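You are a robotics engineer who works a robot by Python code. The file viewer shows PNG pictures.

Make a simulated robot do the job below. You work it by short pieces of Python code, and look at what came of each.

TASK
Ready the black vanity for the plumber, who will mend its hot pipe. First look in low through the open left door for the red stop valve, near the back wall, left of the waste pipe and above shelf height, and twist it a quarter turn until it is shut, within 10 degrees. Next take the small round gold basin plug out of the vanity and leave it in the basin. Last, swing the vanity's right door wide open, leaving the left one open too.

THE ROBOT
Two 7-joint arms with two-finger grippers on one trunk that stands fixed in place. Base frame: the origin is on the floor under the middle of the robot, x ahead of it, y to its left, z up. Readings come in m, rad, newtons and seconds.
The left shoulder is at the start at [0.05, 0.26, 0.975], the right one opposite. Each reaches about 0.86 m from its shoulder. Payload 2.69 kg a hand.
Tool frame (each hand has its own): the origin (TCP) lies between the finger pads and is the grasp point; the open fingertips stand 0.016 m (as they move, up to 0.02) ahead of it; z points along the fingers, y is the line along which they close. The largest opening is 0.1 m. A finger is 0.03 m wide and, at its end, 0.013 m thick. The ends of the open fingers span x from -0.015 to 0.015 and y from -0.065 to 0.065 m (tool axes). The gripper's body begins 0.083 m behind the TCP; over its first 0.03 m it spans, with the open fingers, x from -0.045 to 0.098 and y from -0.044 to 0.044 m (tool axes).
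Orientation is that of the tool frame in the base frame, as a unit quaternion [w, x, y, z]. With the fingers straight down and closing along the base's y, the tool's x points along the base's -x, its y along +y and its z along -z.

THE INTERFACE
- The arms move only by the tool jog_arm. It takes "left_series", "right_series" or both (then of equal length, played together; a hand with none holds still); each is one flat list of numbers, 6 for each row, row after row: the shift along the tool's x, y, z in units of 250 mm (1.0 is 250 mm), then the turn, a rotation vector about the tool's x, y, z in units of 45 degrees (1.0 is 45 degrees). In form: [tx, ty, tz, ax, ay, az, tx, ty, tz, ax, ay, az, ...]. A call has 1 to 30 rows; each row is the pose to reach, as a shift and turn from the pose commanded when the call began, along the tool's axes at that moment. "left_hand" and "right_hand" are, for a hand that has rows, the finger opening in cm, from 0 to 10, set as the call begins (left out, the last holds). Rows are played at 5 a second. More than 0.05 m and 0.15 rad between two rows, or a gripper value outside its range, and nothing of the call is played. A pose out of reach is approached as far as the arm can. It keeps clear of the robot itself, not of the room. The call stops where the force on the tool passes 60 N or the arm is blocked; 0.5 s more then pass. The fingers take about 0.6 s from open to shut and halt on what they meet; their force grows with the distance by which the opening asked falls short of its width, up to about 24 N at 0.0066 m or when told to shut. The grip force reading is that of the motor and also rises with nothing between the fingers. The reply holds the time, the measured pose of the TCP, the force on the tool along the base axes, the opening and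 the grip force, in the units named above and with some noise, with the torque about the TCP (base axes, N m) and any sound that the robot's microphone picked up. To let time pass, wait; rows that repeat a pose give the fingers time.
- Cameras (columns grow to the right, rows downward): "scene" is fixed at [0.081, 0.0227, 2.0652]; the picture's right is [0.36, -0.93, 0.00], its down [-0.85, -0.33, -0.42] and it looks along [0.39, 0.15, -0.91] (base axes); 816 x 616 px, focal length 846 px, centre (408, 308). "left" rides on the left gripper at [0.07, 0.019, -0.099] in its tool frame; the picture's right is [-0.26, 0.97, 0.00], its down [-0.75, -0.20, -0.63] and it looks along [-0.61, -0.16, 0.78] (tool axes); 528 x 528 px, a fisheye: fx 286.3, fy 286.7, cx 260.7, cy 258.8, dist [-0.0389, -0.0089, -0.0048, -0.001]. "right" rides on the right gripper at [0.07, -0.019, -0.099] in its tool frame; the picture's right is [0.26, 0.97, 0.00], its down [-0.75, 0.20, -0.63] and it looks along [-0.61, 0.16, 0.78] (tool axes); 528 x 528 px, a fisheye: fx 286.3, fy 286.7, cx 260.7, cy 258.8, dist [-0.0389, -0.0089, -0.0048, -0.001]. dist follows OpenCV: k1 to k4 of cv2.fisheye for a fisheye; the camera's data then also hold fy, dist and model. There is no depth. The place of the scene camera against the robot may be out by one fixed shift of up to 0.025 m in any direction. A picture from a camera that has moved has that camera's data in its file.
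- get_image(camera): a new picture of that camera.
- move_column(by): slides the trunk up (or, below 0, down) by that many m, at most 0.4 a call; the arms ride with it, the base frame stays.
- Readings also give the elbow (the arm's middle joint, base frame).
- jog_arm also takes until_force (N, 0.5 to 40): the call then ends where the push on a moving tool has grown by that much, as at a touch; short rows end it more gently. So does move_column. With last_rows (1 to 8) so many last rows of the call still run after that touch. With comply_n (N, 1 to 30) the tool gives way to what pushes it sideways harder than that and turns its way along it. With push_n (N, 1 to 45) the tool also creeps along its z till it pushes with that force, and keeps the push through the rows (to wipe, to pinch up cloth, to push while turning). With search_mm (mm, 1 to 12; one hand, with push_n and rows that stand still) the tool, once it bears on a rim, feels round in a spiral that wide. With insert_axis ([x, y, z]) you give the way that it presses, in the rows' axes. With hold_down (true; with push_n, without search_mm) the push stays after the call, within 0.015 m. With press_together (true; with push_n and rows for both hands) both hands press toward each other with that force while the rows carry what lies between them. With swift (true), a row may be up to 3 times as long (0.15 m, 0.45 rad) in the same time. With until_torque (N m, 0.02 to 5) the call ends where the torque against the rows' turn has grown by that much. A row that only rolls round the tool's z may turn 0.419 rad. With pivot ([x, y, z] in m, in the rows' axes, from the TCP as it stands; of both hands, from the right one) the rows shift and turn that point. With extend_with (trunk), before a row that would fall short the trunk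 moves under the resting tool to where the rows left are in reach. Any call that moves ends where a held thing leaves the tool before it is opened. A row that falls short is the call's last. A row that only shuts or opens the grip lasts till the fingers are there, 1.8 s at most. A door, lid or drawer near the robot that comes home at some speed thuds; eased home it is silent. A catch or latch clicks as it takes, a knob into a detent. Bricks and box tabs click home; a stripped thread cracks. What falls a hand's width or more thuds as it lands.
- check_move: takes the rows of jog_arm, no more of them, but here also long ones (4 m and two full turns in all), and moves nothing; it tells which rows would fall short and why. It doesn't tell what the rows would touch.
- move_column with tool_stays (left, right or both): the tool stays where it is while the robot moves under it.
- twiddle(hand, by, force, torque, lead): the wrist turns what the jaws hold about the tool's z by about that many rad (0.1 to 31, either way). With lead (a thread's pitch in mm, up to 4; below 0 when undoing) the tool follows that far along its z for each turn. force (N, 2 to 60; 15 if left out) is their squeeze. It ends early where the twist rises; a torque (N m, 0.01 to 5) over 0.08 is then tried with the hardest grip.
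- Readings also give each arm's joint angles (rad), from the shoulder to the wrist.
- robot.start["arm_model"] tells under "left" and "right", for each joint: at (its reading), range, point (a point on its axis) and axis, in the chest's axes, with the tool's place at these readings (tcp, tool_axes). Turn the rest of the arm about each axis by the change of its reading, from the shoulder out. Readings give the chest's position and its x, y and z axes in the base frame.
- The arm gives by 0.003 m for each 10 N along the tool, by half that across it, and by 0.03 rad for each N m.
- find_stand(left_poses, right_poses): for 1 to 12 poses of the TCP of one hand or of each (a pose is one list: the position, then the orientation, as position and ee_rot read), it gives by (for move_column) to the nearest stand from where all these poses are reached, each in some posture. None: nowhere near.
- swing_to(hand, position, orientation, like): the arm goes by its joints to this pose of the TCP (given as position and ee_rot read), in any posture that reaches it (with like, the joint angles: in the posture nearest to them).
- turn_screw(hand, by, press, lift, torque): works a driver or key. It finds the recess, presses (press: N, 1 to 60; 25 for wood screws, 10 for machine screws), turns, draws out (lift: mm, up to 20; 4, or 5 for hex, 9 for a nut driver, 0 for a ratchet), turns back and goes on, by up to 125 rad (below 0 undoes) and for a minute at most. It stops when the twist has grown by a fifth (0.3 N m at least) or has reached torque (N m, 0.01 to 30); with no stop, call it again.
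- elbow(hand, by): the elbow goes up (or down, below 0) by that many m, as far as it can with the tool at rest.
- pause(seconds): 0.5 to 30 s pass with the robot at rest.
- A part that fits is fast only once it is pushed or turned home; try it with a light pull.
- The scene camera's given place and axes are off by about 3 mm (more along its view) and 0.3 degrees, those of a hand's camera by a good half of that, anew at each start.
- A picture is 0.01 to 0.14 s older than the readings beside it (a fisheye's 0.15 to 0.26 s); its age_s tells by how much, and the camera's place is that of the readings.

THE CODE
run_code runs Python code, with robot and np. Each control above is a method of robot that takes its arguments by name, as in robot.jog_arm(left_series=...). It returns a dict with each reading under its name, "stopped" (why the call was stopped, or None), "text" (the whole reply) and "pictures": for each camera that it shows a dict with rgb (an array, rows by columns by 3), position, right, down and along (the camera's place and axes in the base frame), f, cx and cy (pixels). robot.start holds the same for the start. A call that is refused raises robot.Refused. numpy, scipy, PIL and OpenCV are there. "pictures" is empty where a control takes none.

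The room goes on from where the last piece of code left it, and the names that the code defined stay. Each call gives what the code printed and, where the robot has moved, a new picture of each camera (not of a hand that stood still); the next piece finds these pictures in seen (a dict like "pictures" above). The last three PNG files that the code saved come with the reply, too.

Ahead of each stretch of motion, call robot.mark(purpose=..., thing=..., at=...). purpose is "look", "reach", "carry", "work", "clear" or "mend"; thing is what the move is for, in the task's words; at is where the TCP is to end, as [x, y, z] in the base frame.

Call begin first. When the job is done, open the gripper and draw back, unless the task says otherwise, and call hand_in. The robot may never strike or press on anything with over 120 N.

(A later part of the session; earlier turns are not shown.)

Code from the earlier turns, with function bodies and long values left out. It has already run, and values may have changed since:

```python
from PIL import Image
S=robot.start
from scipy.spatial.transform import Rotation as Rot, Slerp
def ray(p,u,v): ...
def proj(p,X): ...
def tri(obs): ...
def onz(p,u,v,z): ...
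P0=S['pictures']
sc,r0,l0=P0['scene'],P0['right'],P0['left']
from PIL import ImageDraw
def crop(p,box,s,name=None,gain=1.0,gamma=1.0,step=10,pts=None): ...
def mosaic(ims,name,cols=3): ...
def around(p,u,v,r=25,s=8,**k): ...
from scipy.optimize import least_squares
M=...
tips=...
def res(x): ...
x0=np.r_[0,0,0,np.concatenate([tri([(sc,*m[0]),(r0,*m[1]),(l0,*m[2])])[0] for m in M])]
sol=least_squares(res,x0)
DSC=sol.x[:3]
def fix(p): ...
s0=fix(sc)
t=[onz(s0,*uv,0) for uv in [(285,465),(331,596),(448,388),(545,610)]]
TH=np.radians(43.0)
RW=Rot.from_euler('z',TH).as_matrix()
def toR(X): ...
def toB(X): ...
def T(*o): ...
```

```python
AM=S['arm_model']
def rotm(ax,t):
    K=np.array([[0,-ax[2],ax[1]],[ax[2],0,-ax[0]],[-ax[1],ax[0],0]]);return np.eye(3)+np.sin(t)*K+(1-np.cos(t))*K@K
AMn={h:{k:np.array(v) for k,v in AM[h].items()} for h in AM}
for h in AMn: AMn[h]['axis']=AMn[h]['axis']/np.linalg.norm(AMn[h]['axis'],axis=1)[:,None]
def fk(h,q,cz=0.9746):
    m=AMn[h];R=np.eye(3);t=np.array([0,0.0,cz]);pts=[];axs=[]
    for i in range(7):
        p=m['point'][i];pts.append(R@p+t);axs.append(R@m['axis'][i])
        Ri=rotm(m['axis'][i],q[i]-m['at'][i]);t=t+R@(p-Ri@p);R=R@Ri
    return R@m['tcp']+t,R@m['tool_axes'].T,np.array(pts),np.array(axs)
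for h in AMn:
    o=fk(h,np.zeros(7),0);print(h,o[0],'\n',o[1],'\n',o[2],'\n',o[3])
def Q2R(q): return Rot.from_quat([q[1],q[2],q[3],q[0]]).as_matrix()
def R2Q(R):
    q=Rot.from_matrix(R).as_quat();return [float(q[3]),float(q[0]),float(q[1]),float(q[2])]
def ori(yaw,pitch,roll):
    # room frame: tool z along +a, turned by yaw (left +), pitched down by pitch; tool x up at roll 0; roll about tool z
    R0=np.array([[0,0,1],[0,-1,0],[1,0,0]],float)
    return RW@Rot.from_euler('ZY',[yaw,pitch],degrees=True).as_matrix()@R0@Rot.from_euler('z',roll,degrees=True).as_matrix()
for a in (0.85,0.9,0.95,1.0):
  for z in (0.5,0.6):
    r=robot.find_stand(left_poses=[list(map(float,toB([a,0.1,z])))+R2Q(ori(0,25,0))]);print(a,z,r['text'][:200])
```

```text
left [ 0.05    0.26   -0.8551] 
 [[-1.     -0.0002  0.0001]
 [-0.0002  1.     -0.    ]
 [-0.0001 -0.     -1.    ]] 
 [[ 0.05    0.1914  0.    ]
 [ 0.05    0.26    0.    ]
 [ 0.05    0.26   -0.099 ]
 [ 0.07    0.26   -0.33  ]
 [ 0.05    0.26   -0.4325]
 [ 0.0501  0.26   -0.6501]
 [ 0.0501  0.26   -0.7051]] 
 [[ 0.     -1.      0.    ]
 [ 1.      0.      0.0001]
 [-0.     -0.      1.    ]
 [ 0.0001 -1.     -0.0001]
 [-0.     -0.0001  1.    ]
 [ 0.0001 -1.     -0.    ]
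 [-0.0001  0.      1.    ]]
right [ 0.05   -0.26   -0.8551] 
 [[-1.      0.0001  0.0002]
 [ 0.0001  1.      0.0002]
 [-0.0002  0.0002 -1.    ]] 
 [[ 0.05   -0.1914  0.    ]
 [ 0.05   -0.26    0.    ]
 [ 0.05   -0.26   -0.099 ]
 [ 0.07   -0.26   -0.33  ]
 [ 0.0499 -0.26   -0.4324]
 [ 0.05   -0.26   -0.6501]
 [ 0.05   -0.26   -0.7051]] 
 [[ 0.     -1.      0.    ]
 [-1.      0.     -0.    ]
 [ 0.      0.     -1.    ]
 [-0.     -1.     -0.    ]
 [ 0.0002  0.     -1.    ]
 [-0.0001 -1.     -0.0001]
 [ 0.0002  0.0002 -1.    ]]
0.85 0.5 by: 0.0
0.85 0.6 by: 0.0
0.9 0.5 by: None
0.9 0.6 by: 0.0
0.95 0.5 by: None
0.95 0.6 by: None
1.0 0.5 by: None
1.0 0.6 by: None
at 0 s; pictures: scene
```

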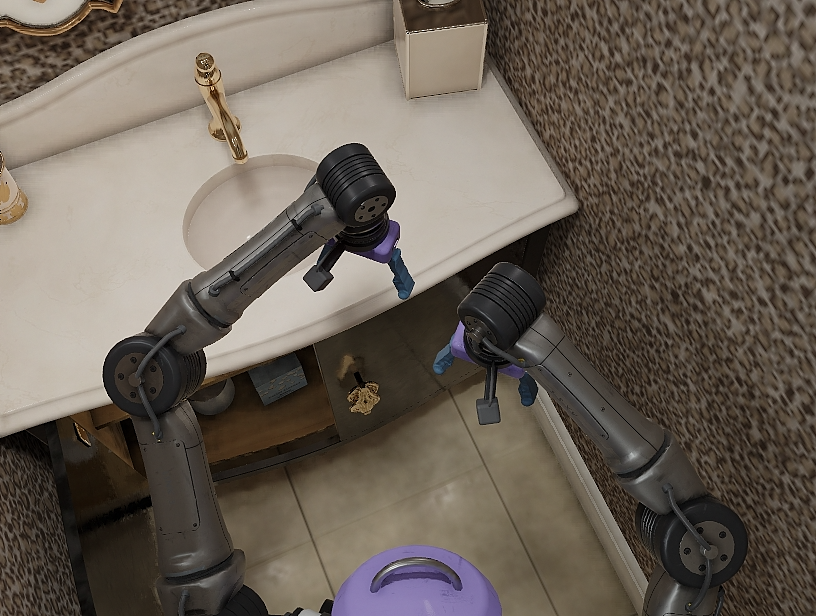

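```python
LO=AMn['left']['range'][:,0];HI=AMn['left']['range'][:,1]
def jac(h,q,cz):
    p,R,pts,axs=fk(h,q,cz);return p,R,pts,np.vstack([np.cross(axs,p-pts).T,axs.T])
def ik(h,p,R,q0,cz=0.9746,it=60):
    q=np.array(q0,float)
    for _ in range(it):
        pp,RR,pts,J=jac(h,q,cz);e=np.r_[p-pp,Rot.from_matrix(R@RR.T).as_rotvec()]
        if np.linalg.norm(e)<1e-5:break
        free=np.ones(7,bool)
        for k in range(3):
            Jf=J*free;dq=Jf.T@np.linalg.solve(Jf@Jf.T+1e-4*np.eye(6),e)
            bad=((q<=LO+1e-6)&(dq<0))|((q>=HI-1e-6)&(dq>0))
            if not bad.any():break
            free&=~bad
        dq*=min(1,0.3/max(np.abs(dq).max(),1e-9));q=np.clip(q+dq,LO,HI)
    return q,np.linalg.norm(e)
def spheres(h,q,cz=0.9746,gap=0.1):
    p,R,pts,axs=fk(h,q,cz);L=[]
    for t in np.linspace(0.15,.85,6):L.append((*(pts[1]+(pts[3]-pts[1])*t),0.047,0))
    L.append((*pts[3],0.065,1))
    for t,r in zip(np.linspace(0,.85,6),[.043,.038,.032,.032,.032,.032]):L.append((*(pts[4]+(pts[5]-pts[4])*t),r,2))
    L.append((*pts[5],0.05,3))
    sy=1 if h=='left' else -1
    g=gap/2+0.007
    for x,y,z,r in [(0,0,-.15,.042),(0,.02,-.105,.035),(0,-.02,-.105,.035),(.075,sy*.019,-.105,.025),(.045,sy*.012,-.13,.02)]:L.append((*(p+R@[x,y,z]),r,4))
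    for s in(1,-1):
        for y,z,r in[(g,0.005,.013),(g,-.02,.015),(g*.5+.02,-.05,.017)]:L.append((*(p+R@[0,s*y,z]),r,5))
    return np.array(L)
def sdbox(X,lo,hi):
    c=(np.array(lo)+hi)/2;hh=(np.array(hi)-lo)/2;d=np.abs(X-c)-hh
    return np.linalg.norm(np.maximum(d,0),axis=1)+np.minimum(d.max(1),0)
BOX={'ldoor':([.22,.31,.19],[.66,.36,.81]),'lwall':([-1,.42,0],[2,.6,2.5]),'rwall':([-1,-.8,0],[2,-.585,2.5]),'lside':([.64,.345,.19],[1.2,.42,.82]),'shelf':([.75,-.5,.40],[1.1,.37,.42]),'floor':([.61,-.5,.1],[1.1,.37,.24]),'knob':([.57,-.175,.46],[.62,-.11,.58]),'faucet':([.88,-.11,.87],[1.03,-.05,1.1]),'back':([1.06,-.6,0],[1.3,.5,2])}
def envd(X):
    X=toR(X);D={k:sdbox(X,*v) for k,v in BOX.items()}
    Y=X.copy();Y[:,0]-=0.2*(X[:,1]+.079)**2
    D['counter']=sdbox(Y,[.588,-.58,.81],[1.1,.42,.87])
    D['rail']=sdbox(Y,[.62,-.58,.77],[.66,.42,.87])
    D['rdoor']=sdbox(Y,[.61,-.52,.19],[.635,-.078,.81])
    D['basin']=np.where(X[:,2]<.83,np.linalg.norm(X-[.85,-.079,.85],axis=1)-.16,1)
    return D
PART=['upper','elbow','fore','wrist','body','finger']
def clear(h,q,cz=0.9746,gap=.1,skip=()):
    s=spheres(h,q,cz,gap);D=envd(s[:,:3]);best=(9,)
    for k,d in D.items():
        if k in skip: continue
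        d=d-s[:,3];i=d.argmin()
        if d[i]<best[0]:best=(round(float(d[i]),3),k,PART[int(s[i,4])])
    return best
def postures(h,p,R,cz=0.9746,n=80,seed=0):
    rng=np.random.default_rng(seed);out=[]
    for _ in range(n):
        q,e=ik(h,p,R,rng.uniform(LO,HI),cz)
        if e<1e-4 and all(np.abs(q-o).max()>.25 for o in out):out.append(q)
    return sorted(out,key=lambda q:(np.sign(q[5]),q[2]))
for q in postures('left',toB([.62,.10,.60]),ori(0,10,0),n=150):
    e=fk('left',q)[2][3];print(np.round(q,2),'elbow room',toR(e),'base',e,clear('left',q))
```

```text
[ 1.26  1.01 -2.53  1.94 -0.26 -1.82 -0.48] elbow room [0.5255 0.2404 0.9031] base [0.2204 0.5342 0.9031] (0.024, 'counter', 'elbow')
[ 1.01  1.14 -2.18  1.94 -0.42 -1.76 -0.65] elbow room [0.5041 0.2852 0.8828] base [0.1742 0.5524 0.8828] (0.012, 'ldoor', 'elbow')
[ 0.61  1.2  -1.69  1.94 -0.55 -1.68 -0.8 ] elbow room [0.4752 0.3225 0.8592] base [0.1276 0.56   0.8592] (-0.016, 'ldoor', 'elbow')
[ 0.37  1.19 -1.41  1.94 -0.62 -1.63 -0.88] elbow room [0.4572 0.339  0.8456] base [0.1031 0.5598 0.8456] (-0.029, 'ldoor', 'elbow')
[ 0.    1.13 -0.96  1.94 -0.72 -1.53 -1.  ] elbow room [0.4217 0.3619 0.8204] base [0.0616 0.5523 0.8204] (-0.054, 'ldoor', 'elbow')
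[-0.34  0.93 -0.47  1.94 -0.88 -1.33 -1.2 ] elbow room [0.3533 0.3808 0.7762] base [-0.0013  0.5195  0.7762] (-0.051, 'ldoor', 'upper')
[-0.47  0.65 -0.16  1.94 -1.01 -1.08 -1.39] elbow room [0.2729 0.37   0.7295] base [-0.0528  0.4567  0.7295] (-0.069, 'ldoor', 'upper')
[-0.48  0.26  0.12  1.94 -1.12 -0.73 -1.63] elbow room [0.1794 0.3087 0.6833] base [-0.0793  0.3481  0.6833] (-0.024, 'ldoor', 'elbow')
[-0.4  -0.06  0.35  1.94 -1.12 -0.43 -1.9 ] elbow room [0.1239 0.2243 0.6639] base [-0.0624  0.2485  0.6639] (0.064, 'ldoor', 'elbow')
[-0.29 -0.28  0.55  1.94 -0.84 -0.21 -2.37] elbow room [0.1022 0.1475 0.6635] base [-0.0259  0.1776  0.6635] (0.098, 'rail', 'body')
[-0.22 -0.38  0.66  1.94 -0.29 -0.14 -3.  ] elbow room [0.0992 0.1092 0.668 ] base [-0.0019  0.1475  0.668 ] (0.098, 'rail', 'body')
[ 2.97  2.08  2.42  1.94 -0.79 -1.45 -1.08] elbow room [0.3952 0.3726 0.8027] base [0.0349 0.5421 0.8027] (-0.052, 'ldoor', 'elbow')
[ 1.25 -0.36  2.51  1.94  0.9  -1.29  0.86] elbow room [ 0.3564 -0.1197  0.8608] base [0.3423 0.1555 0.8608] (0.098, 'rail', 'body')
[ 1.09  1.11 -2.29  1.94  2.77  1.78  2.54] elbow room [0.5109 0.2733 0.889 ] base [0.1873 0.5483 0.889 ] (0.022, 'ldoor', 'elbow')
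[ 0.74  1.19 -1.85  1.94  2.63  1.7   2.39] elbow room [0.4847 0.3122 0.8667] base [0.1416 0.5588 0.8667] (-0.008, 'ldoor', 'elbow')
[ 0.5   1.2  -1.57  1.94  2.56  1.66  2.31] elbow room [0.4677 0.33   0.8535] base [0.117  0.5603 0.8535] (-0.021, 'ldoor', 'elbow')
[ 0.11  1.16 -1.1   1.94  2.45  1.56  2.18] elbow room [0.4345 0.355  0.8294] base [0.0756 0.5559 0.8294] (-0.046, 'ldoor', 'elbow')
[-0.14  1.08 -0.77  1.94  2.37  1.47  2.08] elbow room [0.4015 0.3706 0.8069] base [0.0409 0.5448 0.8069] (-0.054, 'ldoor', 'elbow')
[-0.4   0.84 -0.35  1.94  2.22  1.25  1.88] elbow room [0.3258 0.381  0.7596] base [-0.0216  0.5008  0.7596] (-0.06, 'ldoor', 'upper')
[-0.49  0.5  -0.05  1.94  2.08  0.95  1.66] elbow room [0.2344 0.3524 0.7093] base [-0.0688  0.4176  0.7093] (-0.073, 'ldoor', 'elbow')
[-0.34 -0.2   0.47  1.94  2.13  0.29  1.02] elbow room [0.1079 0.177  0.6621] base [-0.0418  0.203   0.6621] (0.098, 'rail', 'body')
[-0.26 -0.34  0.61  1.94  2.53  0.16  0.51] elbow room [0.1    0.1275 0.6655] base [-0.0138  0.1615  0.6655] (0.098, 'rail', 'body')
[-0.22 -0.39  0.66  1.94  2.86  0.14  0.12] elbow room [0.0992 0.1086 0.6681] base [-0.0015  0.1471  0.6681] (0.098, 'rail', 'body')
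[2.97 2.08 2.42 1.94 2.35 1.45 2.06] elbow room [0.3953 0.3727 0.8029] base [0.0349 0.5421 0.8029] (-0.052, 'ldoor', 'elbow')
[ 1.24 -0.37  2.5   1.94 -2.23  1.28 -2.28] elbow room [ 0.353  -0.1207  0.859 ] base [0.3405 0.1525 0.859 ] (0.098, 'rail', 'body')
at 0 s; pictures: none, as the robot has not moved
```

```python
qL=np.array(S['left_joint angles']);qR=np.array(S['right_joint angles'])
def selfclear(h,q,qo,cz=0.9746):
    s=spheres(h,q,cz);o=spheres('right' if h=='left' else 'left',qo,cz)
    d=(np.linalg.norm(s[:,None,:3]-o[None,:,:3],axis=2)-s[:,None,3]-o[None,:,3]).min()
    s2=s[s[:,4]>=1]
    t=(sdbox(s2[:,:3],[-.12,-.14,0],[.14,.14,cz+.35])-s2[:,3]).min()
    return round(float(d),3),round(float(t),3)
def swingcheck(h,q0,q1,qo,cz=0.9746,n=21,verbose=False,gap=.1,skip=()):
    p0=fk(h,q0,cz)[0];p1=fk(h,q1,cz)[0];u=(p1-p0);L=np.linalg.norm(u);u=u/L
    c=9;sc_=9;dev=0;sink=0
    for t in np.linspace(0,1,n):
        q=q0+(q1-q0)*t;p,R,pts,_=fk(h,q,cz);cl=clear(h,q,cz,gap,skip);s=selfclear(h,q,qo,cz)
        dv=np.linalg.norm(p-p0-np.clip((p-p0)@u,0,L)*u)
        c=min(c,cl[0]);sc_=min(sc_,*s);dev=max(dev,dv);sink=max(sink,min(p0[2],p1[2])-p[2])
        if verbose:print(round(t,2),toR(p),toR(R[:,2]),'elb',toR(pts[3]),cl,s,round(dv,3))
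    return c,sc_,round(dev,3),round(sink,3)
for pos,yaw in (([.58,.10,.60],0),([.52,.05,.60],-10),([.5,.0,.60],-15)):
    q1,e=ik('left',toB(pos),ori(yaw,0,0),[-0.4,-0.06,0.35,1.94,2.02,0.43,1.24]);print(q1,e,swingcheck('left',qL,q1,qR,verbose=(yaw==0)))
r=robot.check_move(left_series=[0.4,0,0,0,0,0, 0.6,0,1.0,0,0,0]);print(r)
```

```text
0.0 [ 0.5587 -0.1642  1.0799] [-0.0005  0.0005 -1.    ] elb [0.4963 0.1156 1.1417] (0.192, 'counter', 'finger') (0.086, 0.253) 0.0
0.05 [ 0.5429 -0.2154  1.0386] [-0.0398 -0.0831 -0.9957] elb [0.5071 0.0916 1.1132] (0.146, 'counter', 'finger') (0.08, 0.256) 0.067
0.1 [ 0.5199 -0.2619  1.    ] [-0.1039 -0.1748 -0.9791] elb [0.5149 0.0702 1.081 ] (0.106, 'counter', 'finger') (0.052, 0.258) 0.13
0.15 [ 0.4917 -0.3031  0.9662] [-0.1882 -0.2708 -0.9441] elb [0.5195 0.0518 1.0457] (0.086, 'counter', 'finger') (0.03, 0.26) 0.189
0.2 [ 0.4606 -0.3388  0.9389] [-0.2848 -0.3679 -0.8852] elb [0.5205 0.0368 1.0079] (0.09, 'counter', 'elbow') (0.036, 0.259) 0.242
0.25 [ 0.4295 -0.3689  0.919 ] [-0.3831 -0.4639 -0.7988] elb [0.5176 0.0255 0.9683] (0.057, 'counter', 'elbow') (0.057, 0.255) 0.288
0.3 [ 0.4019 -0.3937  0.9067] [-0.4705 -0.5574 -0.6841] elb [0.5107 0.018  0.9279] (0.033, 'counter', 'elbow') (0.056, 0.248) 0.326
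0.35 [ 0.3807 -0.4132  0.901 ] [-0.534  -0.6471 -0.5443] elb [0.4996 0.0144 0.8873] (0.027, 'counter', 'elbow') (0.064, 0.237) 0.353
0.4 [ 0.3688 -0.4275  0.8999] [-0.5616 -0.7318 -0.3862] elb [0.4844 0.0148 0.8474] (0.04, 'counter', 'elbow') (0.078, 0.222) 0.37
0.45 [ 0.3681 -0.4365  0.9008] [-0.5441 -0.8096 -0.2205] elb [0.4652 0.019  0.8091] (0.06, 'counter', 'elbow') (0.097, 0.203) 0.377
0.5 [ 0.3794 -0.4394  0.9003] [-0.4763 -0.8772 -0.0601] elb [0.4421 0.027  0.7731] (0.075, 'counter', 'wrist') (0.116, 0.18) 0.374
0.55 [ 0.402  -0.4353  0.8951] [-0.3586 -0.93    0.0811] elb [0.4154 0.0384 0.7403] (0.068, 'counter', 'wrist') (0.127, 0.155) 0.363
0.6 [ 0.4341 -0.4226  0.8825] [-0.1967 -0.9617  0.1907] elb [0.3854 0.0529 0.7114] (0.068, 'counter', 'wrist') (0.145, 0.128) 0.346
0.65 [ 0.4724 -0.3996  0.8605] [-0.0016 -0.9657  0.2596] elb [0.3525 0.0702 0.687 ] (0.068, 'counter', 'wrist') (0.166, 0.102) 0.325
0.7 [ 0.5129 -0.3647  0.8288] [ 0.2114 -0.9352  0.2841] elb [0.3173 0.0897 0.6676] (0.025, 'counter', 'finger') (0.186, 0.08) 0.301
0.75 [ 0.5509 -0.3166  0.7887] [ 0.425  -0.8651  0.2665] elb [0.2802 0.111  0.6538] (-0.004, 'counter', 'finger') (0.217, 0.067) 0.274
0.8 [ 0.5821 -0.2548  0.7429] [ 0.6216 -0.7531  0.2155] elb [0.2418 0.1335 0.6459] (-0.024, 'rdoor', 'finger') (0.258, 0.058) 0.242
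0.85 [ 0.6025 -0.1798  0.6958] [ 0.7857 -0.6012  0.1456] elb [0.2029 0.1567 0.6441] (-0.026, 'rdoor', 'finger') (0.307, 0.048) 0.201
0.9 [ 0.6095 -0.0933  0.6527] [ 0.9062 -0.4164  0.0743] elb [0.164  0.1797 0.6486] (0.008, 'rdoor', 'finger') (0.359, 0.038) 0.148
0.95 [0.6018 0.0014 0.6191] [ 0.9774 -0.2105  0.0203] elb [0.1257 0.2022 0.6593] (0.014, 'rdoor', 'finger') (0.391, 0.029) 0.081
1.0 [0.58 0.1  0.6 ] [ 1. -0.  0.] elb [0.0889 0.2233 0.676 ] (0.089, 'ldoor', 'fore') (0.395, 0.019) 0.0
[-0.4888 -0.1282  0.3123  1.8964  1.2226  0.4437  1.9933] 6.395467309868116e-07 (-0.026, 0.019, np.float64(0.377), 0)
[-0.6335 -0.0595  0.1025  1.9607  1.1228  0.5129  2.0893] 3.428359450082171e-07 (0.025, 0.038, np.float64(0.4), 0)
[-0.6095 -0.0618 -0.003   1.9483  1.0898  0.5187  2.0536] 4.5542417068601873e-07 (0.026, 0.035, np.float64(0.397), np.float64(0.0))
{'stopped': None, 'text': 'every row is in reach', 'every row is in reach': '', 'pictures': {}}
at 0 s; pictures: scene
```

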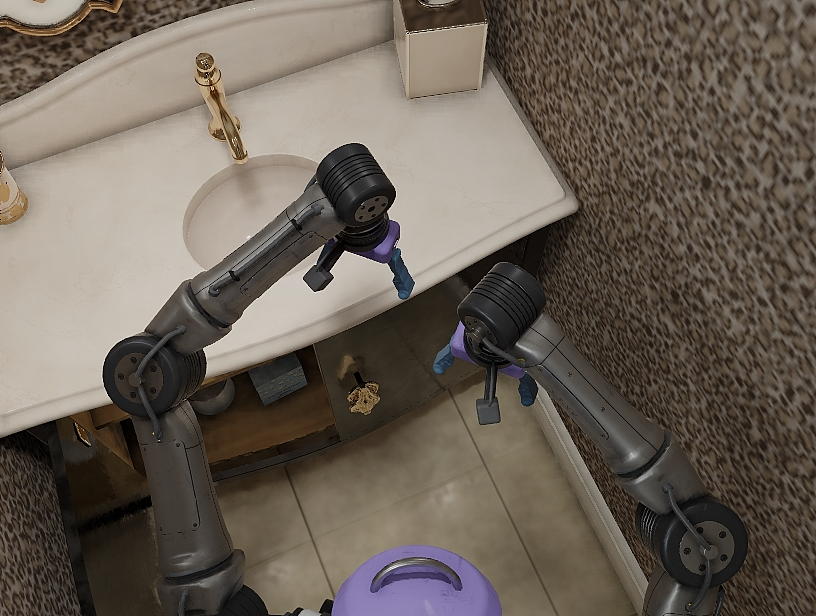

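```python
from scipy.optimize import minimize
import time
def segcost(h,q0,q1,so,cz=0.9746,n=9,marg=0.06,gap=.1,skip=()):
    p0=fk(h,q0,cz)[0];p1=fk(h,q1,cz)[0];u=p1-p0;L=np.linalg.norm(u)+1e-9;u=u/L;c=0;last=p0
    for t in np.linspace(0,1,n+1)[1:]:
        q=q0+(q1-q0)*t;s=spheres(h,q,cz,gap);p=(s[-6,:3]+s[-3,:3])/2
        d=np.min([v for k,v in envd(s[:,:3]).items() if k not in skip],axis=0)-s[:,3]
        c+=400*np.sum(np.maximum(marg-d,0)**2)
        do=(np.linalg.norm(s[:,None,:3]-so[None,:,:3],axis=2)-s[:,None,3]-so[None,:,3]).min()
        c+=400*max(0.06-do,0)**2
        s2=s[s[:,4]>=1];tt=(sdbox(s2[:,:3],[-.12,-.14,0],[.14,.14,cz+.35])-s2[:,3]).min()
        c+=400*max(0.04-tt,0)**2
        dv=np.linalg.norm(p-p0-np.clip((p-p0)@u,0,L)*u)
        c+=400*max(dv-.14,0)**2+400*max(min(p0[2],p1[2])-p[2]-.02,0)**2
        c+=0.5*np.linalg.norm(p-last);last=p
    return c+0.02*np.sum((q1-q0)**2)
soR=spheres('right',qR)
pl=toB([.58,.09,.60]);Rl=ori(-5,3,0)
qlook,e=ik('left',pl,Rl,[-0.5,-0.0,0.2,1.94,1.5,0.5,1.7]);print(qlook,e,toR(fk('left',qlook)[2][3]),clear('left',qlook),selfclear('left',qlook,qR))
t0=time.time()
for x0 in [(qL+qlook)/2,np.array([0.6,0.4,-1.0,1.5,1.9,-1.6,1.2])]:
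    o=minimize(lambda v:segcost('left',qL,v,soR)+segcost('left',v,qlook,soR),x0,bounds=list(zip(LO+.08,HI-.08)),method='L-BFGS-B',options=dict(maxiter=30))
    print(o.fun,o.x,time.time()-t0,swingcheck('left',qL,o.x,qR),swingcheck('left',o.x,qlook,qR))
qv=o.x
swingcheck('left',qL,qv,qR,n=9,verbose=True);swingcheck('left',qv,qlook,qR,n=9,verbose=True)
```

```text
[-0.5475  0.0304  0.211   1.937   1.5038  0.4851  1.8272] 7.790864100635927e-08 [0.1103 0.2722 0.6829] (0.048, 'ldoor', 'fore') (0.399, 0.069)
1.64277709623018 [-0.4846 -0.0642 -0.0964  2.1057  1.0862 -1.2402  1.0212] 3.880262851715088 (0.024, 0.032, np.float64(0.138), 0) (0.048, 0.032, np.float64(0.09), 0)
1.6988056107900145 [-0.4059 -0.0515 -0.1867  2.1479  0.8346 -1.5231  1.184 ] 7.194116115570068 (0.024, 0.034, np.float64(0.118), 0) (0.048, 0.034, np.float64(0.119), 0)
0.0 [ 0.5587 -0.1642  1.0799] [-0.0005  0.0005 -1.    ] elb [0.4963 0.1156 1.1417] (0.192, 'counter', 'finger') (0.086, 0.253) 0.0
0.12 [ 0.5198 -0.2252  0.9614] [-0.0588  0.074  -0.9955] elb [0.5182 0.0638 1.0651] (0.078, 'counter', 'finger') (0.062, 0.26) 0.072
0.25 [ 0.4557 -0.2609  0.855 ] [-0.1634  0.0801 -0.9833] elb [0.5198 0.0305 0.9725] (0.059, 'counter', 'elbow') (0.046, 0.258) 0.109
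0.38 [ 0.3779 -0.2759  0.7733] [-0.3186  0.0328 -0.9473] elb [0.4977 0.0192 0.8743] (0.027, 'counter', 'elbow') (0.071, 0.235) 0.118
0.5 [ 0.3025 -0.2771  0.7205] [-0.4974 -0.0598 -0.8655] elb [0.4516 0.0304 0.7822] (0.077, 'counter', 'elbow') (0.122, 0.19) 0.116
0.62 [ 0.2449 -0.2698  0.6897] [-0.6467 -0.1954 -0.7373] elb [0.3842 0.0617 0.7073] (0.154, 'ldoor', 'upper') (0.173, 0.129) 0.113
0.75 [ 0.2136 -0.2537  0.6658] [-0.7111 -0.3643 -0.6013] elb [0.3009 0.1082 0.6592] (0.13, 'ldoor', 'upper') (0.228, 0.079) 0.102
0.88 [ 0.206  -0.2214  0.634 ] [-0.6654 -0.5325 -0.5232] elb [0.2092 0.1627 0.6441] (0.083, 'ldoor', 'elbow') (0.29, 0.04) 0.067
1.0 [ 0.2095 -0.1602  0.5891] [-0.5325 -0.6373 -0.5571] elb [0.1179 0.2173 0.6642] (0.073, 'ldoor', 'elbow') (0.359, 0.034) 0.0
0.0 [ 0.2095 -0.1602  0.5891] [-0.5325 -0.6373 -0.5571] elb [0.1179 0.2173 0.6642] (0.073, 'ldoor', 'elbow') (0.359, 0.034) 0.0
0.12 [ 0.2518 -0.1818  0.5945] [-0.3686 -0.8066 -0.4621] elb [0.1169 0.2242 0.6659] (0.069, 'ldoor', 'elbow') (0.375, 0.039) 0.042
0.25 [ 0.3034 -0.1903  0.6009] [-0.1581 -0.9176 -0.3647] elb [0.1159 0.2311 0.6679] (0.066, 'ldoor', 'elbow') (0.389, 0.043) 0.078
0.38 [ 0.3609 -0.1829  0.6067] [ 0.0839 -0.9581 -0.2739] elb [0.1149 0.238  0.6699] (0.062, 'ldoor', 'elbow') (0.375, 0.047) 0.105
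0.5 [ 0.4203 -0.1585  0.6104] [ 0.3369 -0.9208 -0.1965] elb [0.1139 0.2449 0.6722] (0.059, 'ldoor', 'elbow') (0.369, 0.052) 0.118
0.62 [ 0.4766 -0.1169  0.6113] [ 0.5775 -0.8049 -0.1364] elb [0.113  0.2517 0.6746] (0.055, 'knob', 'finger') (0.374, 0.056) 0.115
0.75 [ 0.5249 -0.0594  0.6095] [ 0.7813 -0.617  -0.0942] elb [0.1121 0.2586 0.6772] (0.055, 'ldoor', 'elbow') (0.391, 0.061) 0.094
0.88 [0.5605 0.011  0.6054] [ 0.9262 -0.371  -0.0676] elb [0.1112 0.2654 0.6799] (0.053, 'ldoor', 'elbow') (0.399, 0.065) 0.055
1.0 [0.58 0.09 0.6 ] [ 0.9948 -0.087  -0.0523] elb [0.1103 0.2722 0.6829] (0.048, 'ldoor', 'fore') (0.399, 0.069) 0.0
at 0 s; pictures: none, as the robot has not moved
```

```python
def overlay(p,sph,name,s=2):
    im=Image.fromarray(p['rgb']);im=im.resize((im.width*s,im.height*s));d=ImageDraw.Draw(im)
    for x in sph:
        u,v=proj(p,x[:3])[0];r=p['f']*x[3]/((x[:3]-p['position'])@p['along'])
        d.ellipse([(u-r)*s,(v-r)*s,(u+r)*s,(v+r)*s],outline=(0,255,0))
    im.save(name)
overlay(s0,np.r_[spheres('left',qL),soR],'a.png')
rng=np.random.default_rng(1)
def c1(v):
    z=toR(fk('left',v)[1][:,2])
    return segcost('left',qL,v,soR,n=12)+segcost('left',v,qlook,soR,n=12)+5*max(-z[0]-.1,0)**2
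for k in range(5):
    x0=np.clip((qL+qlook)/2+rng.normal(0,.5,7),LO+.1,HI-.1)
    o=minimize(c1,x0,bounds=list(zip(LO+.08,HI-.08)),method='L-BFGS-B',options=dict(maxiter=40))
    p,R,_,_=fk('left',o.x)
    print(round(o.fun,2),list(np.round(o.x,3)),toR(p),toR(R[:,2]),swingcheck('left',qL,o.x,qR),swingcheck('left',o.x,qlook,qR))
```

```text
55.99 [np.float64(1.337), np.float64(-0.145), np.float64(0.338), np.float64(2.433), np.float64(1.181), np.float64(-1.927), np.float64(2.757)] [ 0.3212 -0.0974  1.2199] [-0.2679 -0.935   0.2325] (0.101, -0.06, np.float64(0.164), np.float64(0.001)) (-0.038, 0.016, np.float64(0.206), 0)
2.9 [np.float64(0.243), np.float64(-0.03), np.float64(-0.616), np.float64(1.906), np.float64(0.346), np.float64(-1.927), np.float64(2.022)] [ 0.2771 -0.2469  0.6108] [-0.1684 -0.2054 -0.9641] (0.032, 0.034, np.float64(0.087), 0) (0.02, 0.033, np.float64(0.126), 0)
2.91 [np.float64(0.286), np.float64(-0.03), np.float64(-0.681), np.float64(1.895), np.float64(0.402), np.float64(-1.923), np.float64(1.903)] [ 0.2574 -0.2567  0.6192] [-0.1914 -0.2041 -0.96  ] (0.033, 0.034, np.float64(0.09), 0) (0.02, 0.032, np.float64(0.133), np.float64(0.0))
1.81 [np.float64(-0.522), np.float64(-0.054), np.float64(-0.143), np.float64(2.036), np.float64(2.114), np.float64(-1.029), np.float64(0.338)] [ 0.2682 -0.175   0.7471] [-0.1547 -0.8516  0.5009] (0.024, 0.034, np.float64(0.139), 0) (0.048, 0.034, np.float64(0.103), np.float64(0.015))
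33.31 [np.float64(-0.453), np.float64(0.001), np.float64(0.492), np.float64(2.433), np.float64(-2.354), np.float64(1.089), np.float64(-0.246)] [ 0.5041 -0.0093  0.6927] [ 0.5003 -0.7209 -0.4795] (0.021, 0.007, np.float64(0.276), 0) (0.014, 0.065, np.float64(0.151), np.float64(0.0))
at 0 s; pictures: a.png
```

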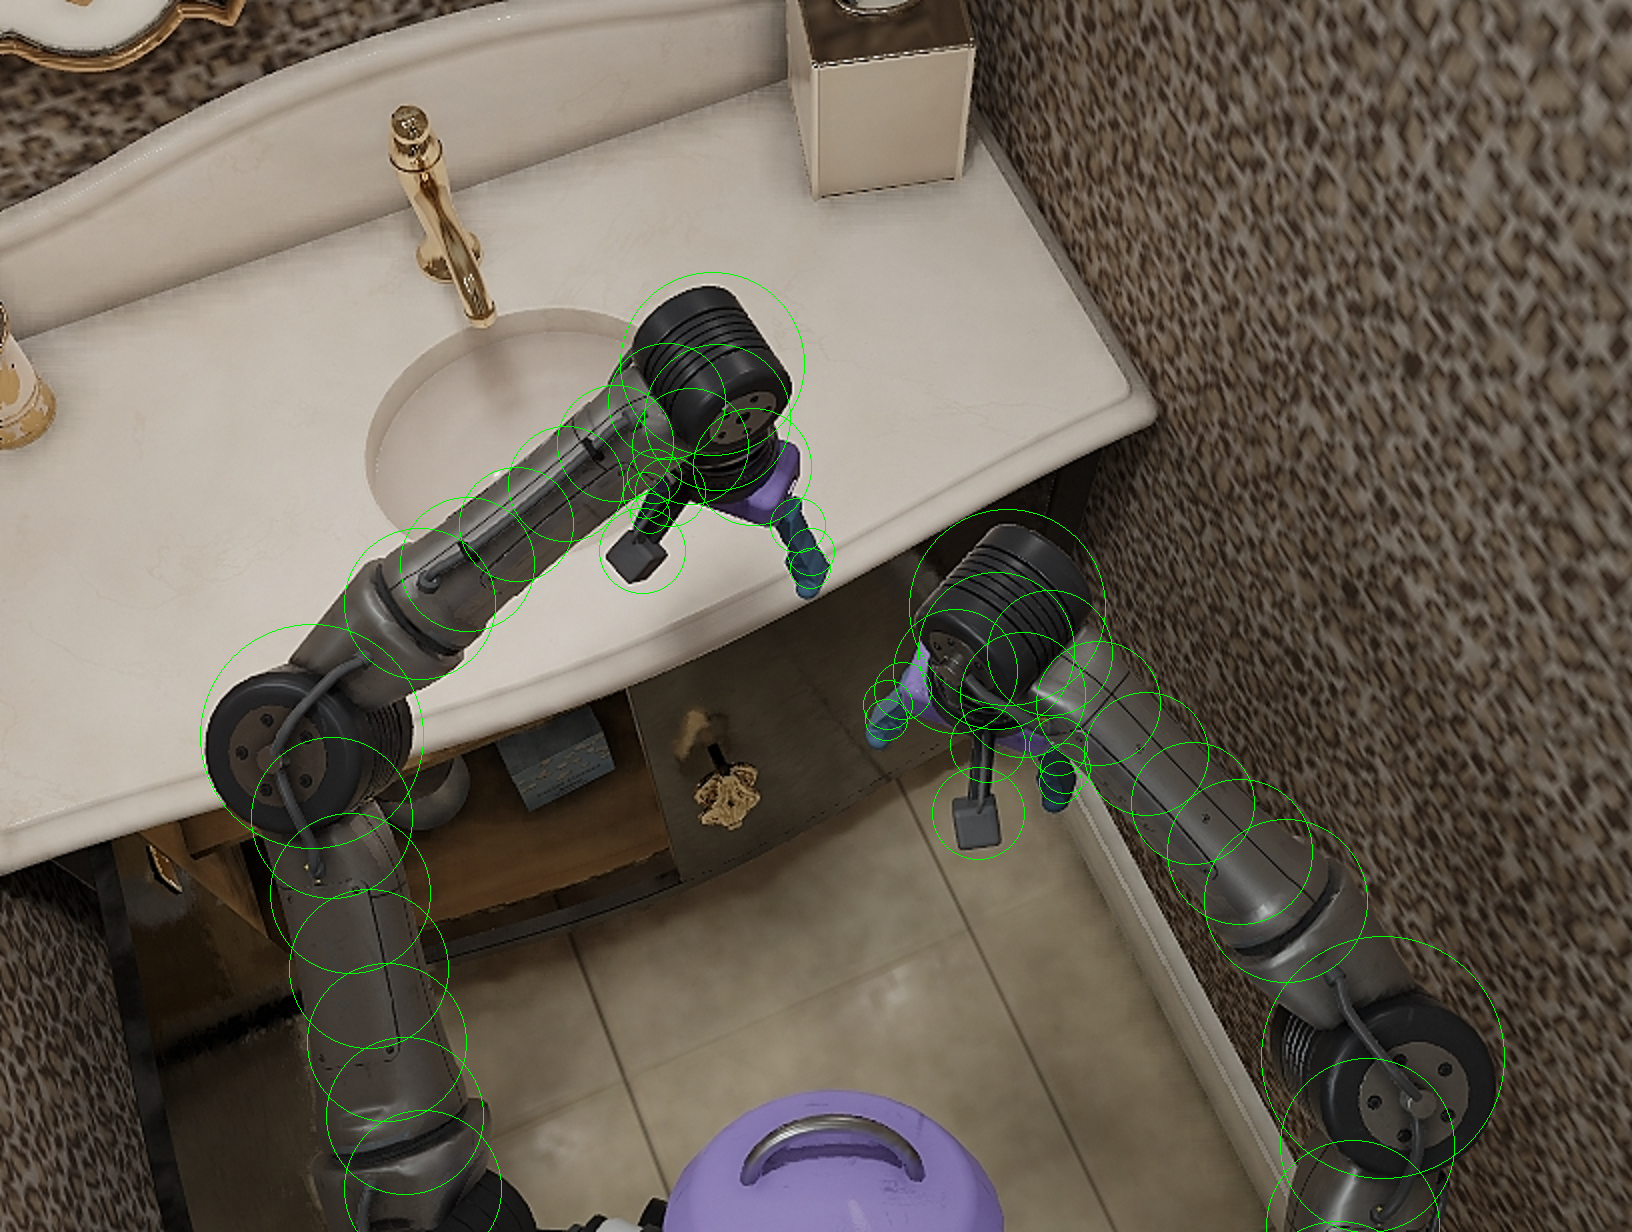

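```python
def c2(v):
    a=swingcheck('left',qL,v,qR,n=17);b=swingcheck('left',v,qlook,qR,n=13)
    z=toR(fk('left',v)[1][:,2])
    return -min(a[0],b[0]-.01,a[1],b[1])*10+3*max(a[2]-.14,0)+3*max(b[2]-.14,0)+3*max(b[3]-.02,0)+.2*max(-z[0]-.2,0)+0.002*(np.sum((v-qL)**2)+np.sum((v-qlook)**2))
for x0 in ([0.0,-0.1,-0.45,2.0,0.7,-1.6,1.5],[-0.3,-0.06,-0.25,2.1,1.1,-1.3,1.1]):
    o=minimize(c2,x0,bounds=list(zip(LO+.08,HI-.08)),method='Nelder-Mead',options=dict(maxfev=600,initial_simplex=np.r_[[x0],x0+.12*np.eye(7)]))
    p,R,_,_=fk('left',o.x)
    print(round(o.fun,3),o.x,toR(p),toR(R[:,2]),swingcheck('left',qL,o.x,qR,n=41),swingcheck('left',o.x,qlook,qR,n=41))
qv=o.x
swingcheck('left',qL,qv,qR,n=9,verbose=True);swingcheck('left',qv,qlook,qR,n=9,verbose=True)
```

```text
-0.238 [-0.0923 -0.035  -0.334   2.0007  0.5784 -1.2091  0.9088] [ 0.3018 -0.2796  0.6182] [-0.2    -0.7909 -0.5784] (0.027, 0.027, np.float64(0.096), 0) (0.029, 0.027, np.float64(0.088), 0)
-0.239 [-0.2222 -0.0686 -0.2972  2.3605  0.9667 -0.9615  1.0855] [ 0.2747 -0.2544  0.8161] [-0.2    -0.9795  0.0229] (0.027, 0.024, np.float64(0.111), np.float64(0.032)) (0.037, 0.027, np.float64(0.091), 0)
0.0 [ 0.5587 -0.1642  1.0799] [-0.0005  0.0005 -1.    ] elb [0.4963 0.1156 1.1417] (0.192, 'counter', 'finger') (0.086, 0.253) 0.0
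0.12 [ 0.5103 -0.2383  0.9664] [-0.049   0.009  -0.9988] elb [0.5165 0.0645 1.0715] (0.083, 'counter', 'finger') (0.053, 0.259) 0.069
0.25 [ 0.4316 -0.2855  0.8692] [-0.1714 -0.049  -0.984 ] elb [0.519  0.0292 0.9862] (0.071, 'counter', 'elbow') (0.027, 0.257) 0.094
0.38 [ 0.3377 -0.3096  0.8059] [-0.362  -0.1526 -0.9196] elb [0.5009 0.013  0.8943] (0.027, 'counter', 'elbow') (0.042, 0.238) 0.08
0.5 [ 0.2512 -0.3181  0.7836] [-0.57   -0.2906 -0.7685] elb [0.4615 0.0166 0.8056] (0.063, 'counter', 'elbow') (0.081, 0.196) 0.075
0.62 [ 0.1952 -0.3186  0.7944] [-0.7112 -0.4618 -0.5301] elb [0.4024 0.0387 0.7296] (0.14, 'counter', 'elbow') (0.12, 0.142) 0.104
0.75 [ 0.1842 -0.313   0.8178] [-0.706  -0.6591 -0.2592] elb [0.3276 0.0756 0.6747] (0.145, 'ldoor', 'upper') (0.157, 0.082) 0.108
0.88 [ 0.2165 -0.2955  0.8296] [-0.5228 -0.8511 -0.0484] elb [0.2428 0.1222 0.647 ] (0.123, 'ldoor', 'elbow') (0.182, 0.037) 0.073
1.0 [ 0.2747 -0.2544  0.8161] [-0.2    -0.9795  0.0229] elb [0.1551 0.1719 0.6496] (0.088, 'ldoor', 'elbow') (0.184, 0.027) 0.0
0.0 [ 0.2747 -0.2544  0.8161] [-0.2    -0.9795  0.0229] elb [0.1551 0.1719 0.6496] (0.088, 'ldoor', 'elbow') (0.184, 0.027) 0.0
0.12 [ 0.3206 -0.25    0.8024] [-0.0366 -0.9955  0.0871] elb [0.1493 0.1847 0.6516] (0.079, 'ldoor', 'elbow') (0.203, 0.032) 0.031
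0.25 [ 0.3697 -0.2357  0.7828] [ 0.1476 -0.9812  0.1243] elb [0.1435 0.1974 0.6542] (0.071, 'ldoor', 'elbow') (0.225, 0.037) 0.059
0.38 [ 0.4195 -0.2102  0.7576] [ 0.3414 -0.9303  0.134 ] elb [0.1377 0.21   0.6574] (0.064, 'ldoor', 'elbow') (0.264, 0.043) 0.079
0.5 [ 0.4672 -0.1725  0.7278] [ 0.5318 -0.8385  0.1188] elb [0.132  0.2227 0.6613] (0.059, 'ldoor', 'elbow') (0.283, 0.048) 0.09
0.62 [ 0.5098 -0.1227  0.6949] [ 0.705  -0.7042  0.084 ] elb [0.1264 0.2352 0.6657] (0.046, 'rdoor', 'finger') (0.313, 0.053) 0.089
0.75 [ 0.5444 -0.0612  0.6611] [ 0.8475 -0.5295  0.0375] elb [0.1209 0.2477 0.6708] (0.052, 'ldoor', 'elbow') (0.354, 0.059) 0.074
0.88 [0.5685 0.0105 0.6286] [ 0.9472 -0.3204 -0.0112] elb [0.1155 0.26   0.6765] (0.051, 'ldoor', 'elbow') (0.398, 0.064) 0.044
1.0 [0.58 0.09 0.6 ] [ 0.9948 -0.087  -0.0523] elb [0.1103 0.2722 0.6829] (0.048, 'ldoor', 'fore') (0.399, 0.069) 0.0
at 0 s; pictures: none, as the robot has not moved
```

```python
qv=np.array([-0.35,-0.04,-0.2,2.07,0.9,-1.15,1.0])
a=swingcheck('left',qL,qv,qR,n=41);b=swingcheck('left',qv,qlook,qR,n=41);print(a,b)
assert min(a[0],b[0])>=.022 and min(a[1],b[1])>=.025
ST=dict(S)
def upd(r,h='left'):
    ST.update({k:v for k,v in r.items() if k!='pictures'})
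    p=np.array(ST[h+'_position']);R=Q2R(ST[h+'_ee_rot']);q=np.array(ST[h+'_joint angles']);cz=ST['chest position'][2]
    print('stopped',r['stopped'],'| t',ST['time_s'],'room p',toR(p),'z',toR(R[:,2]),'x',toR(R[:,0]),'\n q',q,'elbow',toR(ST[h+'_elbow']),'cz',cz,'F',toR(ST[h+'_wrist_force']).round(1),'T',toR(ST[h+'_wrist_torque']).round(2),'gap',ST[h+'_finger_gap'],ST[h+'_grip_force'],clear(h,q,cz))
    known=set(S.keys())
    ex={k:v for k,v in r.items() if k not in known}
    if ex:print(ex)
def L_(x):return [float(v) for v in x]
def swing(h,q):
    p,R,_,_=fk(h,q,ST['chest position'][2]);r=robot.swing_to(hand=h,position=L_(p),orientation=R2Q(R),like=L_(q));upd(r,h);return r
robot.mark(purpose='reach',thing='red stop valve',at=L_(pl))
r=swing('left',qv)
```

```text
(0.024, 0.037, np.float64(0.124), np.float64(0.0)) (0.045, 0.038, np.float64(0.089), 0)
Traceback (most recent call last):
  File "code11", line 17, in <module>
    r=swing('left',qv)
  File "code11", line 15, in swing
    p,R,_,_=fk(h,q,ST['chest position'][2]);r=robot.swing_to(hand=h,position=L_(p),orientation=R2Q(R),like=L_(q));upd(r,h);return r
                                              ~~~~~~~~~~~~~~^^^^^^^^^^^^^^^^^^^^^^^^^^^^^^^^^^^^^^^^^^^^^^^^^^^^^
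Refused: it found no way there; nothing moved
at 0 s; pictures: scene
```

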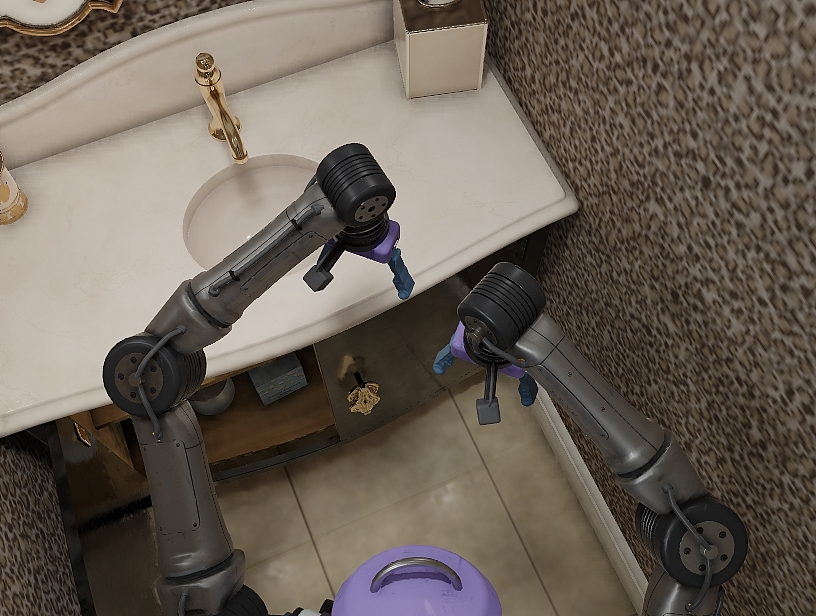

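```python
def fs(h,p,R):
    r=robot.find_stand(**{h+'_poses':[L_(p)+R2Q(R)]});return r['text']
p,R,_,_=fk('left',qv);print(p,fs('left',p,R),fs('left',pl,Rl))
CMD={h:(np.array(S[h+'_position']),Q2R(S[h+'_ee_rot'])) for h in('left','right')}
def rows(h,poses):
    p0,R0=CMD[h];out=[]
    for p,R in poses: out+=list(R0.T@(p-p0)/.25)+list(Rot.from_matrix(R0.T@R).as_rotvec()/(np.pi/4))
    return L_(out)
path=[fk('left',qL+(qv-qL)*t)[:2] for t in np.linspace(0,1,11)[1:]]+[fk('left',qv+(qlook-qv)*t)[:2] for t in np.linspace(0,1,11)[1:]]
print(robot.check_move(left_series=rows('left',path))['text'])
Rd=CMD['left'][1]
path=[(toB([.48,-.05,1.0]),Rd),(toB([.45,0,.8]),Rd),(toB([.45,0.02,.6]),Rd)]
print(robot.check_move(left_series=rows('left',path))['text'])
print(robot.check_move(left_series=rows('left',path+[(pl,Rl)]))['text'])
print(robot.check_move(left_series=rows('left',path+[(pl,ori(0,20,90))]))['text'])
print(robot.check_move(left_series=rows('left',path+[(pl,ori(0,20,-90))]))['text'])
print(robot.check_move(left_series=rows('left',path+[(pl,ori(0,20,180))]))['text'])
print(toR(Rd.T))
```

```text
[0.3428 0.0189 0.6049] by: 0.0 by: 0.0
left hand would fall short: row 18 (row 18: joint 3, 7 at its end (1 is at the shoulder); short by 0.041 m and 4.381 rad; another posture of the arm reaches the last pose; with extend_with the robot looks for a place from which the rows are in reach)
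every row is in reach
left hand would fall short: row 4 (row 4: joint 3, 6 at its end (1 is at the shoulder); short by 0.036 m and 0.681 rad; another posture of the arm reaches the last pose; with extend_with the robot looks for a place from which the rows are in reach)
left hand would fall short: row 4 (row 4: joint 7 at its end (1 is at the shoulder); short by 0.059 m and 0.995 rad; another posture of the arm reaches the last pose; with extend_with the robot looks for a place from which the rows are in reach)
every row is in reach
every row is in reach
[[-0.7327  0.6805  0.002 ]
 [ 0.6805  0.7327  0.    ]
 [-0.0015  0.0014 -1.    ]]
at 0 s; pictures: scene
```

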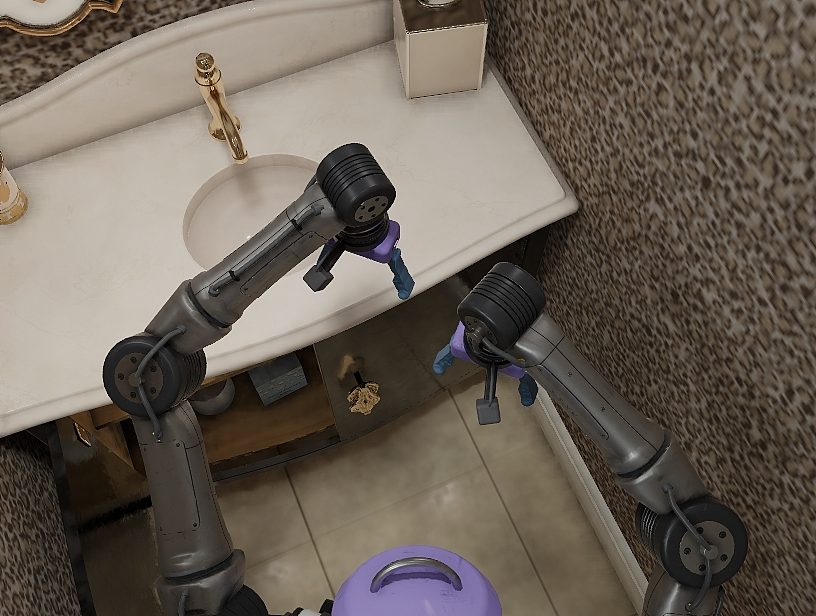

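```python
def c3(v):
    v1,v2=v[:7],v[7:]
    z=toR(fk('left',v2)[1][:,2])
    return segcost('left',qL,v1,soR,n=8,marg=.07)+segcost('left',v1,v2,soR,n=8,marg=.07)+segcost('left',v2,qlook,soR,n=8)+3*max(-z[0]-.1,0)**2
for x0 in (np.r_[1.3,0.1,-1.0,1.3,1.2,-1.8,1.0, -0.3,0.05,-0.3,2,1,-1.2,1.2],np.r_[1.4,0.0,-0.5,1.5,.8,-1.9,1.0, -0.3,0.05,-0.1,2.2,1,-1.2,1.2]):
    o=minimize(c3,x0,bounds=list(zip(LO+.1,HI-.1))*2,method='L-BFGS-B',options=dict(maxiter=60))
    v1,v2=o.x[:7],o.x[7:];print(o.fun,v1,v2)
    for a,b in((qL,v1),(v1,v2),(v2,qlook)):print(swingcheck('left',a,b,qR,n=5,verbose=True),swingcheck('left',a,b,qR,n=31))
```

```text
0.9001335828468527 [ 1.3567  0.0968 -0.7756  1.0352  1.3527 -1.7751  0.3024] [-0.5019 -0.0557  0.036   2.1747  1.2882 -0.3063  1.172 ]
0.0 [ 0.5587 -0.1642  1.0799] [-0.0005  0.0005 -1.    ] elb [0.4963 0.1156 1.1417] (0.192, 'counter', 'finger') (0.086, 0.253) 0.0
0.25 [ 0.538  -0.2384  1.0367] [-0.0167 -0.0622 -0.9979] elb [0.5042 0.0599 1.1003] (0.146, 'counter', 'finger') (0.076, 0.246) 0.018
0.5 [ 0.5089 -0.3032  0.9882] [-0.0957 -0.1436 -0.985 ] elb [0.5026 0.0117 1.0463] (0.098, 'counter', 'finger') (0.059, 0.24) 0.023
0.75 [ 0.4764 -0.3561  0.9367] [-0.2222 -0.2275 -0.9481] elb [ 0.4895 -0.0263  0.9841] (0.074, 'counter', 'finger') (0.068, 0.229) 0.017
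1.0 [ 0.4448 -0.3965  0.8815] [-0.3698 -0.3046 -0.8778] elb [ 0.4641 -0.0527  0.9185] (0.068, 'counter', 'elbow') (0.08, 0.208) 0.0
(0.068, 0.059, np.float64(0.023), 0) (0.068, 0.058, np.float64(0.023), 0)
0.0 [ 0.4448 -0.3965  0.8815] [-0.3698 -0.3046 -0.8778] elb [ 0.4641 -0.0527  0.9185] (0.068, 'counter', 'elbow') (0.08, 0.208) 0.0
0.25 [ 0.3635 -0.4261  0.8023] [-0.5981 -0.5966 -0.5352] elb [ 0.4154 -0.0201  0.7804] (0.07, 'counter', 'wrist') (0.141, 0.154) 0.116
0.5 [ 0.3527 -0.4013  0.77  ] [-0.4723 -0.8727 -0.1238] elb [0.3261 0.0509 0.6819] (0.093, 'counter', 'wrist') (0.22, 0.071) 0.133
0.75 [ 0.4064 -0.3072  0.7307] [ 0.0083 -0.997   0.0764] elb [0.2131 0.1444 0.6442] (0.101, 'ldoor', 'elbow') (0.281, 0.046) 0.083
1.0 [ 0.4588 -0.1357  0.6925] [ 0.5524 -0.8334  0.0207] elb [0.0987 0.2394 0.6761] (0.075, 'ldoor', 'elbow') (0.327, 0.037) 0.0
(0.068, 0.037, np.float64(0.133), np.float64(0.0)) (0.066, 0.037, np.float64(0.137), np.float64(0.0))
0.0 [ 0.4588 -0.1357  0.6925] [ 0.5524 -0.8334  0.0207] elb [0.0987 0.2394 0.6761] (0.075, 'ldoor', 'elbow') (0.327, 0.037) 0.0
0.25 [ 0.5011 -0.0926  0.6681] [ 0.7179 -0.6961  0.0046] elb [0.1015 0.2476 0.6774] (0.06, 'rdoor', 'finger') (0.344, 0.045) 0.017
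0.5 [ 0.5367 -0.0395  0.6436] [ 0.8534 -0.521  -0.0172] elb [0.1044 0.2559 0.679 ] (0.063, 'ldoor', 'elbow') (0.373, 0.053) 0.024
0.75 [0.5636 0.0221 0.6204] [ 0.9484 -0.3148 -0.0383] elb [0.1073 0.264  0.6808] (0.057, 'ldoor', 'elbow') (0.399, 0.061) 0.018
1.0 [0.58 0.09 0.6 ] [ 0.9948 -0.087  -0.0523] elb [0.1103 0.2722 0.6829] (0.048, 'ldoor', 'fore') (0.399, 0.069) 0.0
(0.048, 0.037, np.float64(0.024), 0) (0.048, 0.037, np.float64(0.024), 0)
0.9013977695795539 [ 1.3289  0.0828 -0.6706  1.0932  1.1709 -1.7865  0.2223] [-0.501  -0.0531 -0.0058  2.1969  1.123  -0.3046  1.185 ]
0.0 [ 0.5587 -0.1642  1.0799] [-0.0005  0.0005 -1.    ] elb [0.4963 0.1156 1.1417] (0.192, 'counter', 'finger') (0.086, 0.253) 0.0
0.25 [ 0.5388 -0.2406  1.0395] [ 0.0191 -0.0716 -0.9972] elb [0.5043 0.0584 1.099 ] (0.15, 'counter', 'finger') (0.073, 0.246) 0.017
0.5 [ 0.512  -0.307   0.9953] [-0.0324 -0.1745 -0.9841] elb [0.5022 0.0095 1.0431] (0.106, 'counter', 'finger') (0.058, 0.239) 0.022
0.75 [ 0.4853 -0.3606  0.9485] [-0.137  -0.2829 -0.9493] elb [ 0.4882 -0.0285  0.9786] (0.076, 'counter', 'finger') (0.061, 0.227) 0.018
1.0 [ 0.4649 -0.3999  0.8955] [-0.2621 -0.3803 -0.887 ] elb [ 0.4611 -0.054   0.9108] (0.068, 'counter', 'elbow') (0.072, 0.205) 0.0
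(0.068, 0.058, np.float64(0.022), 0) (0.067, 0.058, np.float64(0.022), 0)
0.0 [ 0.4649 -0.3999  0.8955] [-0.2621 -0.3803 -0.887 ] elb [ 0.4611 -0.054   0.9108] (0.068, 'counter', 'elbow') (0.072, 0.205) 0.0
0.25 [ 0.3943 -0.428   0.8052] [-0.4695 -0.6642 -0.5817] elb [ 0.4113 -0.0192  0.7755] (0.07, 'counter', 'wrist') (0.128, 0.15) 0.112
0.5 [ 0.3762 -0.3993  0.7609] [-0.3683 -0.906  -0.2087] elb [0.3225 0.0525 0.68  ] (0.09, 'counter', 'wrist') (0.212, 0.068) 0.135
0.75 [ 0.4103 -0.3058  0.7234] [ 0.0469 -0.9989  0.0023] elb [0.2112 0.1453 0.6441] (0.1, 'ldoor', 'elbow') (0.281, 0.045) 0.09
1.0 [ 0.4481 -0.1465  0.6966] [ 0.537  -0.8436  0.0033] elb [0.0989 0.2392 0.6759] (0.075, 'ldoor', 'elbow') (0.328, 0.037) 0.0
(0.068, 0.037, np.float64(0.135), 0) (0.066, 0.037, np.float64(0.137), 0)
0.0 [ 0.4481 -0.1465  0.6966] [ 0.537  -0.8436  0.0033] elb [0.0989 0.2392 0.6759] (0.075, 'ldoor', 'elbow') (0.328, 0.037) 0.0
0.25 [ 0.4923 -0.1034  0.6749] [ 0.7017 -0.7124  0.0109] elb [0.1017 0.2475 0.6773] (0.068, 'rdoor', 'finger') (0.339, 0.045) 0.018
0.5 [ 0.5311 -0.0486  0.6505] [ 0.8427 -0.5384  0.0001] elb [0.1045 0.2558 0.6789] (0.063, 'ldoor', 'elbow') (0.366, 0.053) 0.025
0.75 [0.5613 0.0166 0.625 ] [ 0.9448 -0.3267 -0.0235] elb [0.1074 0.264  0.6808] (0.057, 'ldoor', 'elbow') (0.399, 0.061) 0.019
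1.0 [0.58 0.09 0.6 ] [ 0.9948 -0.087  -0.0523] elb [0.1103 0.2722 0.6829] (0.048, 'ldoor', 'fore') (0.399, 0.069) 0.0
(0.048, 0.037, np.float64(0.025), 0) (0.048, 0.037, np.float64(0.025), 0)
at 0 s; pictures: none, as the robot has not moved
```

```python
v1=np.array([1.3567,0.11,-0.7756,1.0352,1.3527,-1.7751,0.45])
v2=np.array([-0.5,0.03,0.0,2.15,1.35,-0.2,1.3])
for a,b in((qL,v1),(v1,v2),(v2,qlook)):print(swingcheck('left',a,b,qR,n=31))
a=swingcheck('left',qL,v1,qR,n=31);assert min(a[:2])>.045
r=swing('left',v1)
```

```text
(0.066, 0.054, np.float64(0.023), 0)
(0.041, 0.065, np.float64(0.135), 0)
(0.048, 0.065, np.float64(0.023), 0)
stopped None | t 2.3 room p [ 0.4519 -0.3927  0.8804] z [-0.3615 -0.3066 -0.8805] x [-0.4622  0.8791 -0.1163] 
 q [ 1.363  0.115 -0.792  1.037  1.368 -1.768  0.456] elbow [ 0.4675 -0.0461  0.9218] cz 0.9742 F [-0.4  0.3  0.1] T [ 0.01  0.01 -0.03] gap 0.1003 0.0 (0.065, 'counter', 'elbow')
at 2 s; pictures: scene, left
```

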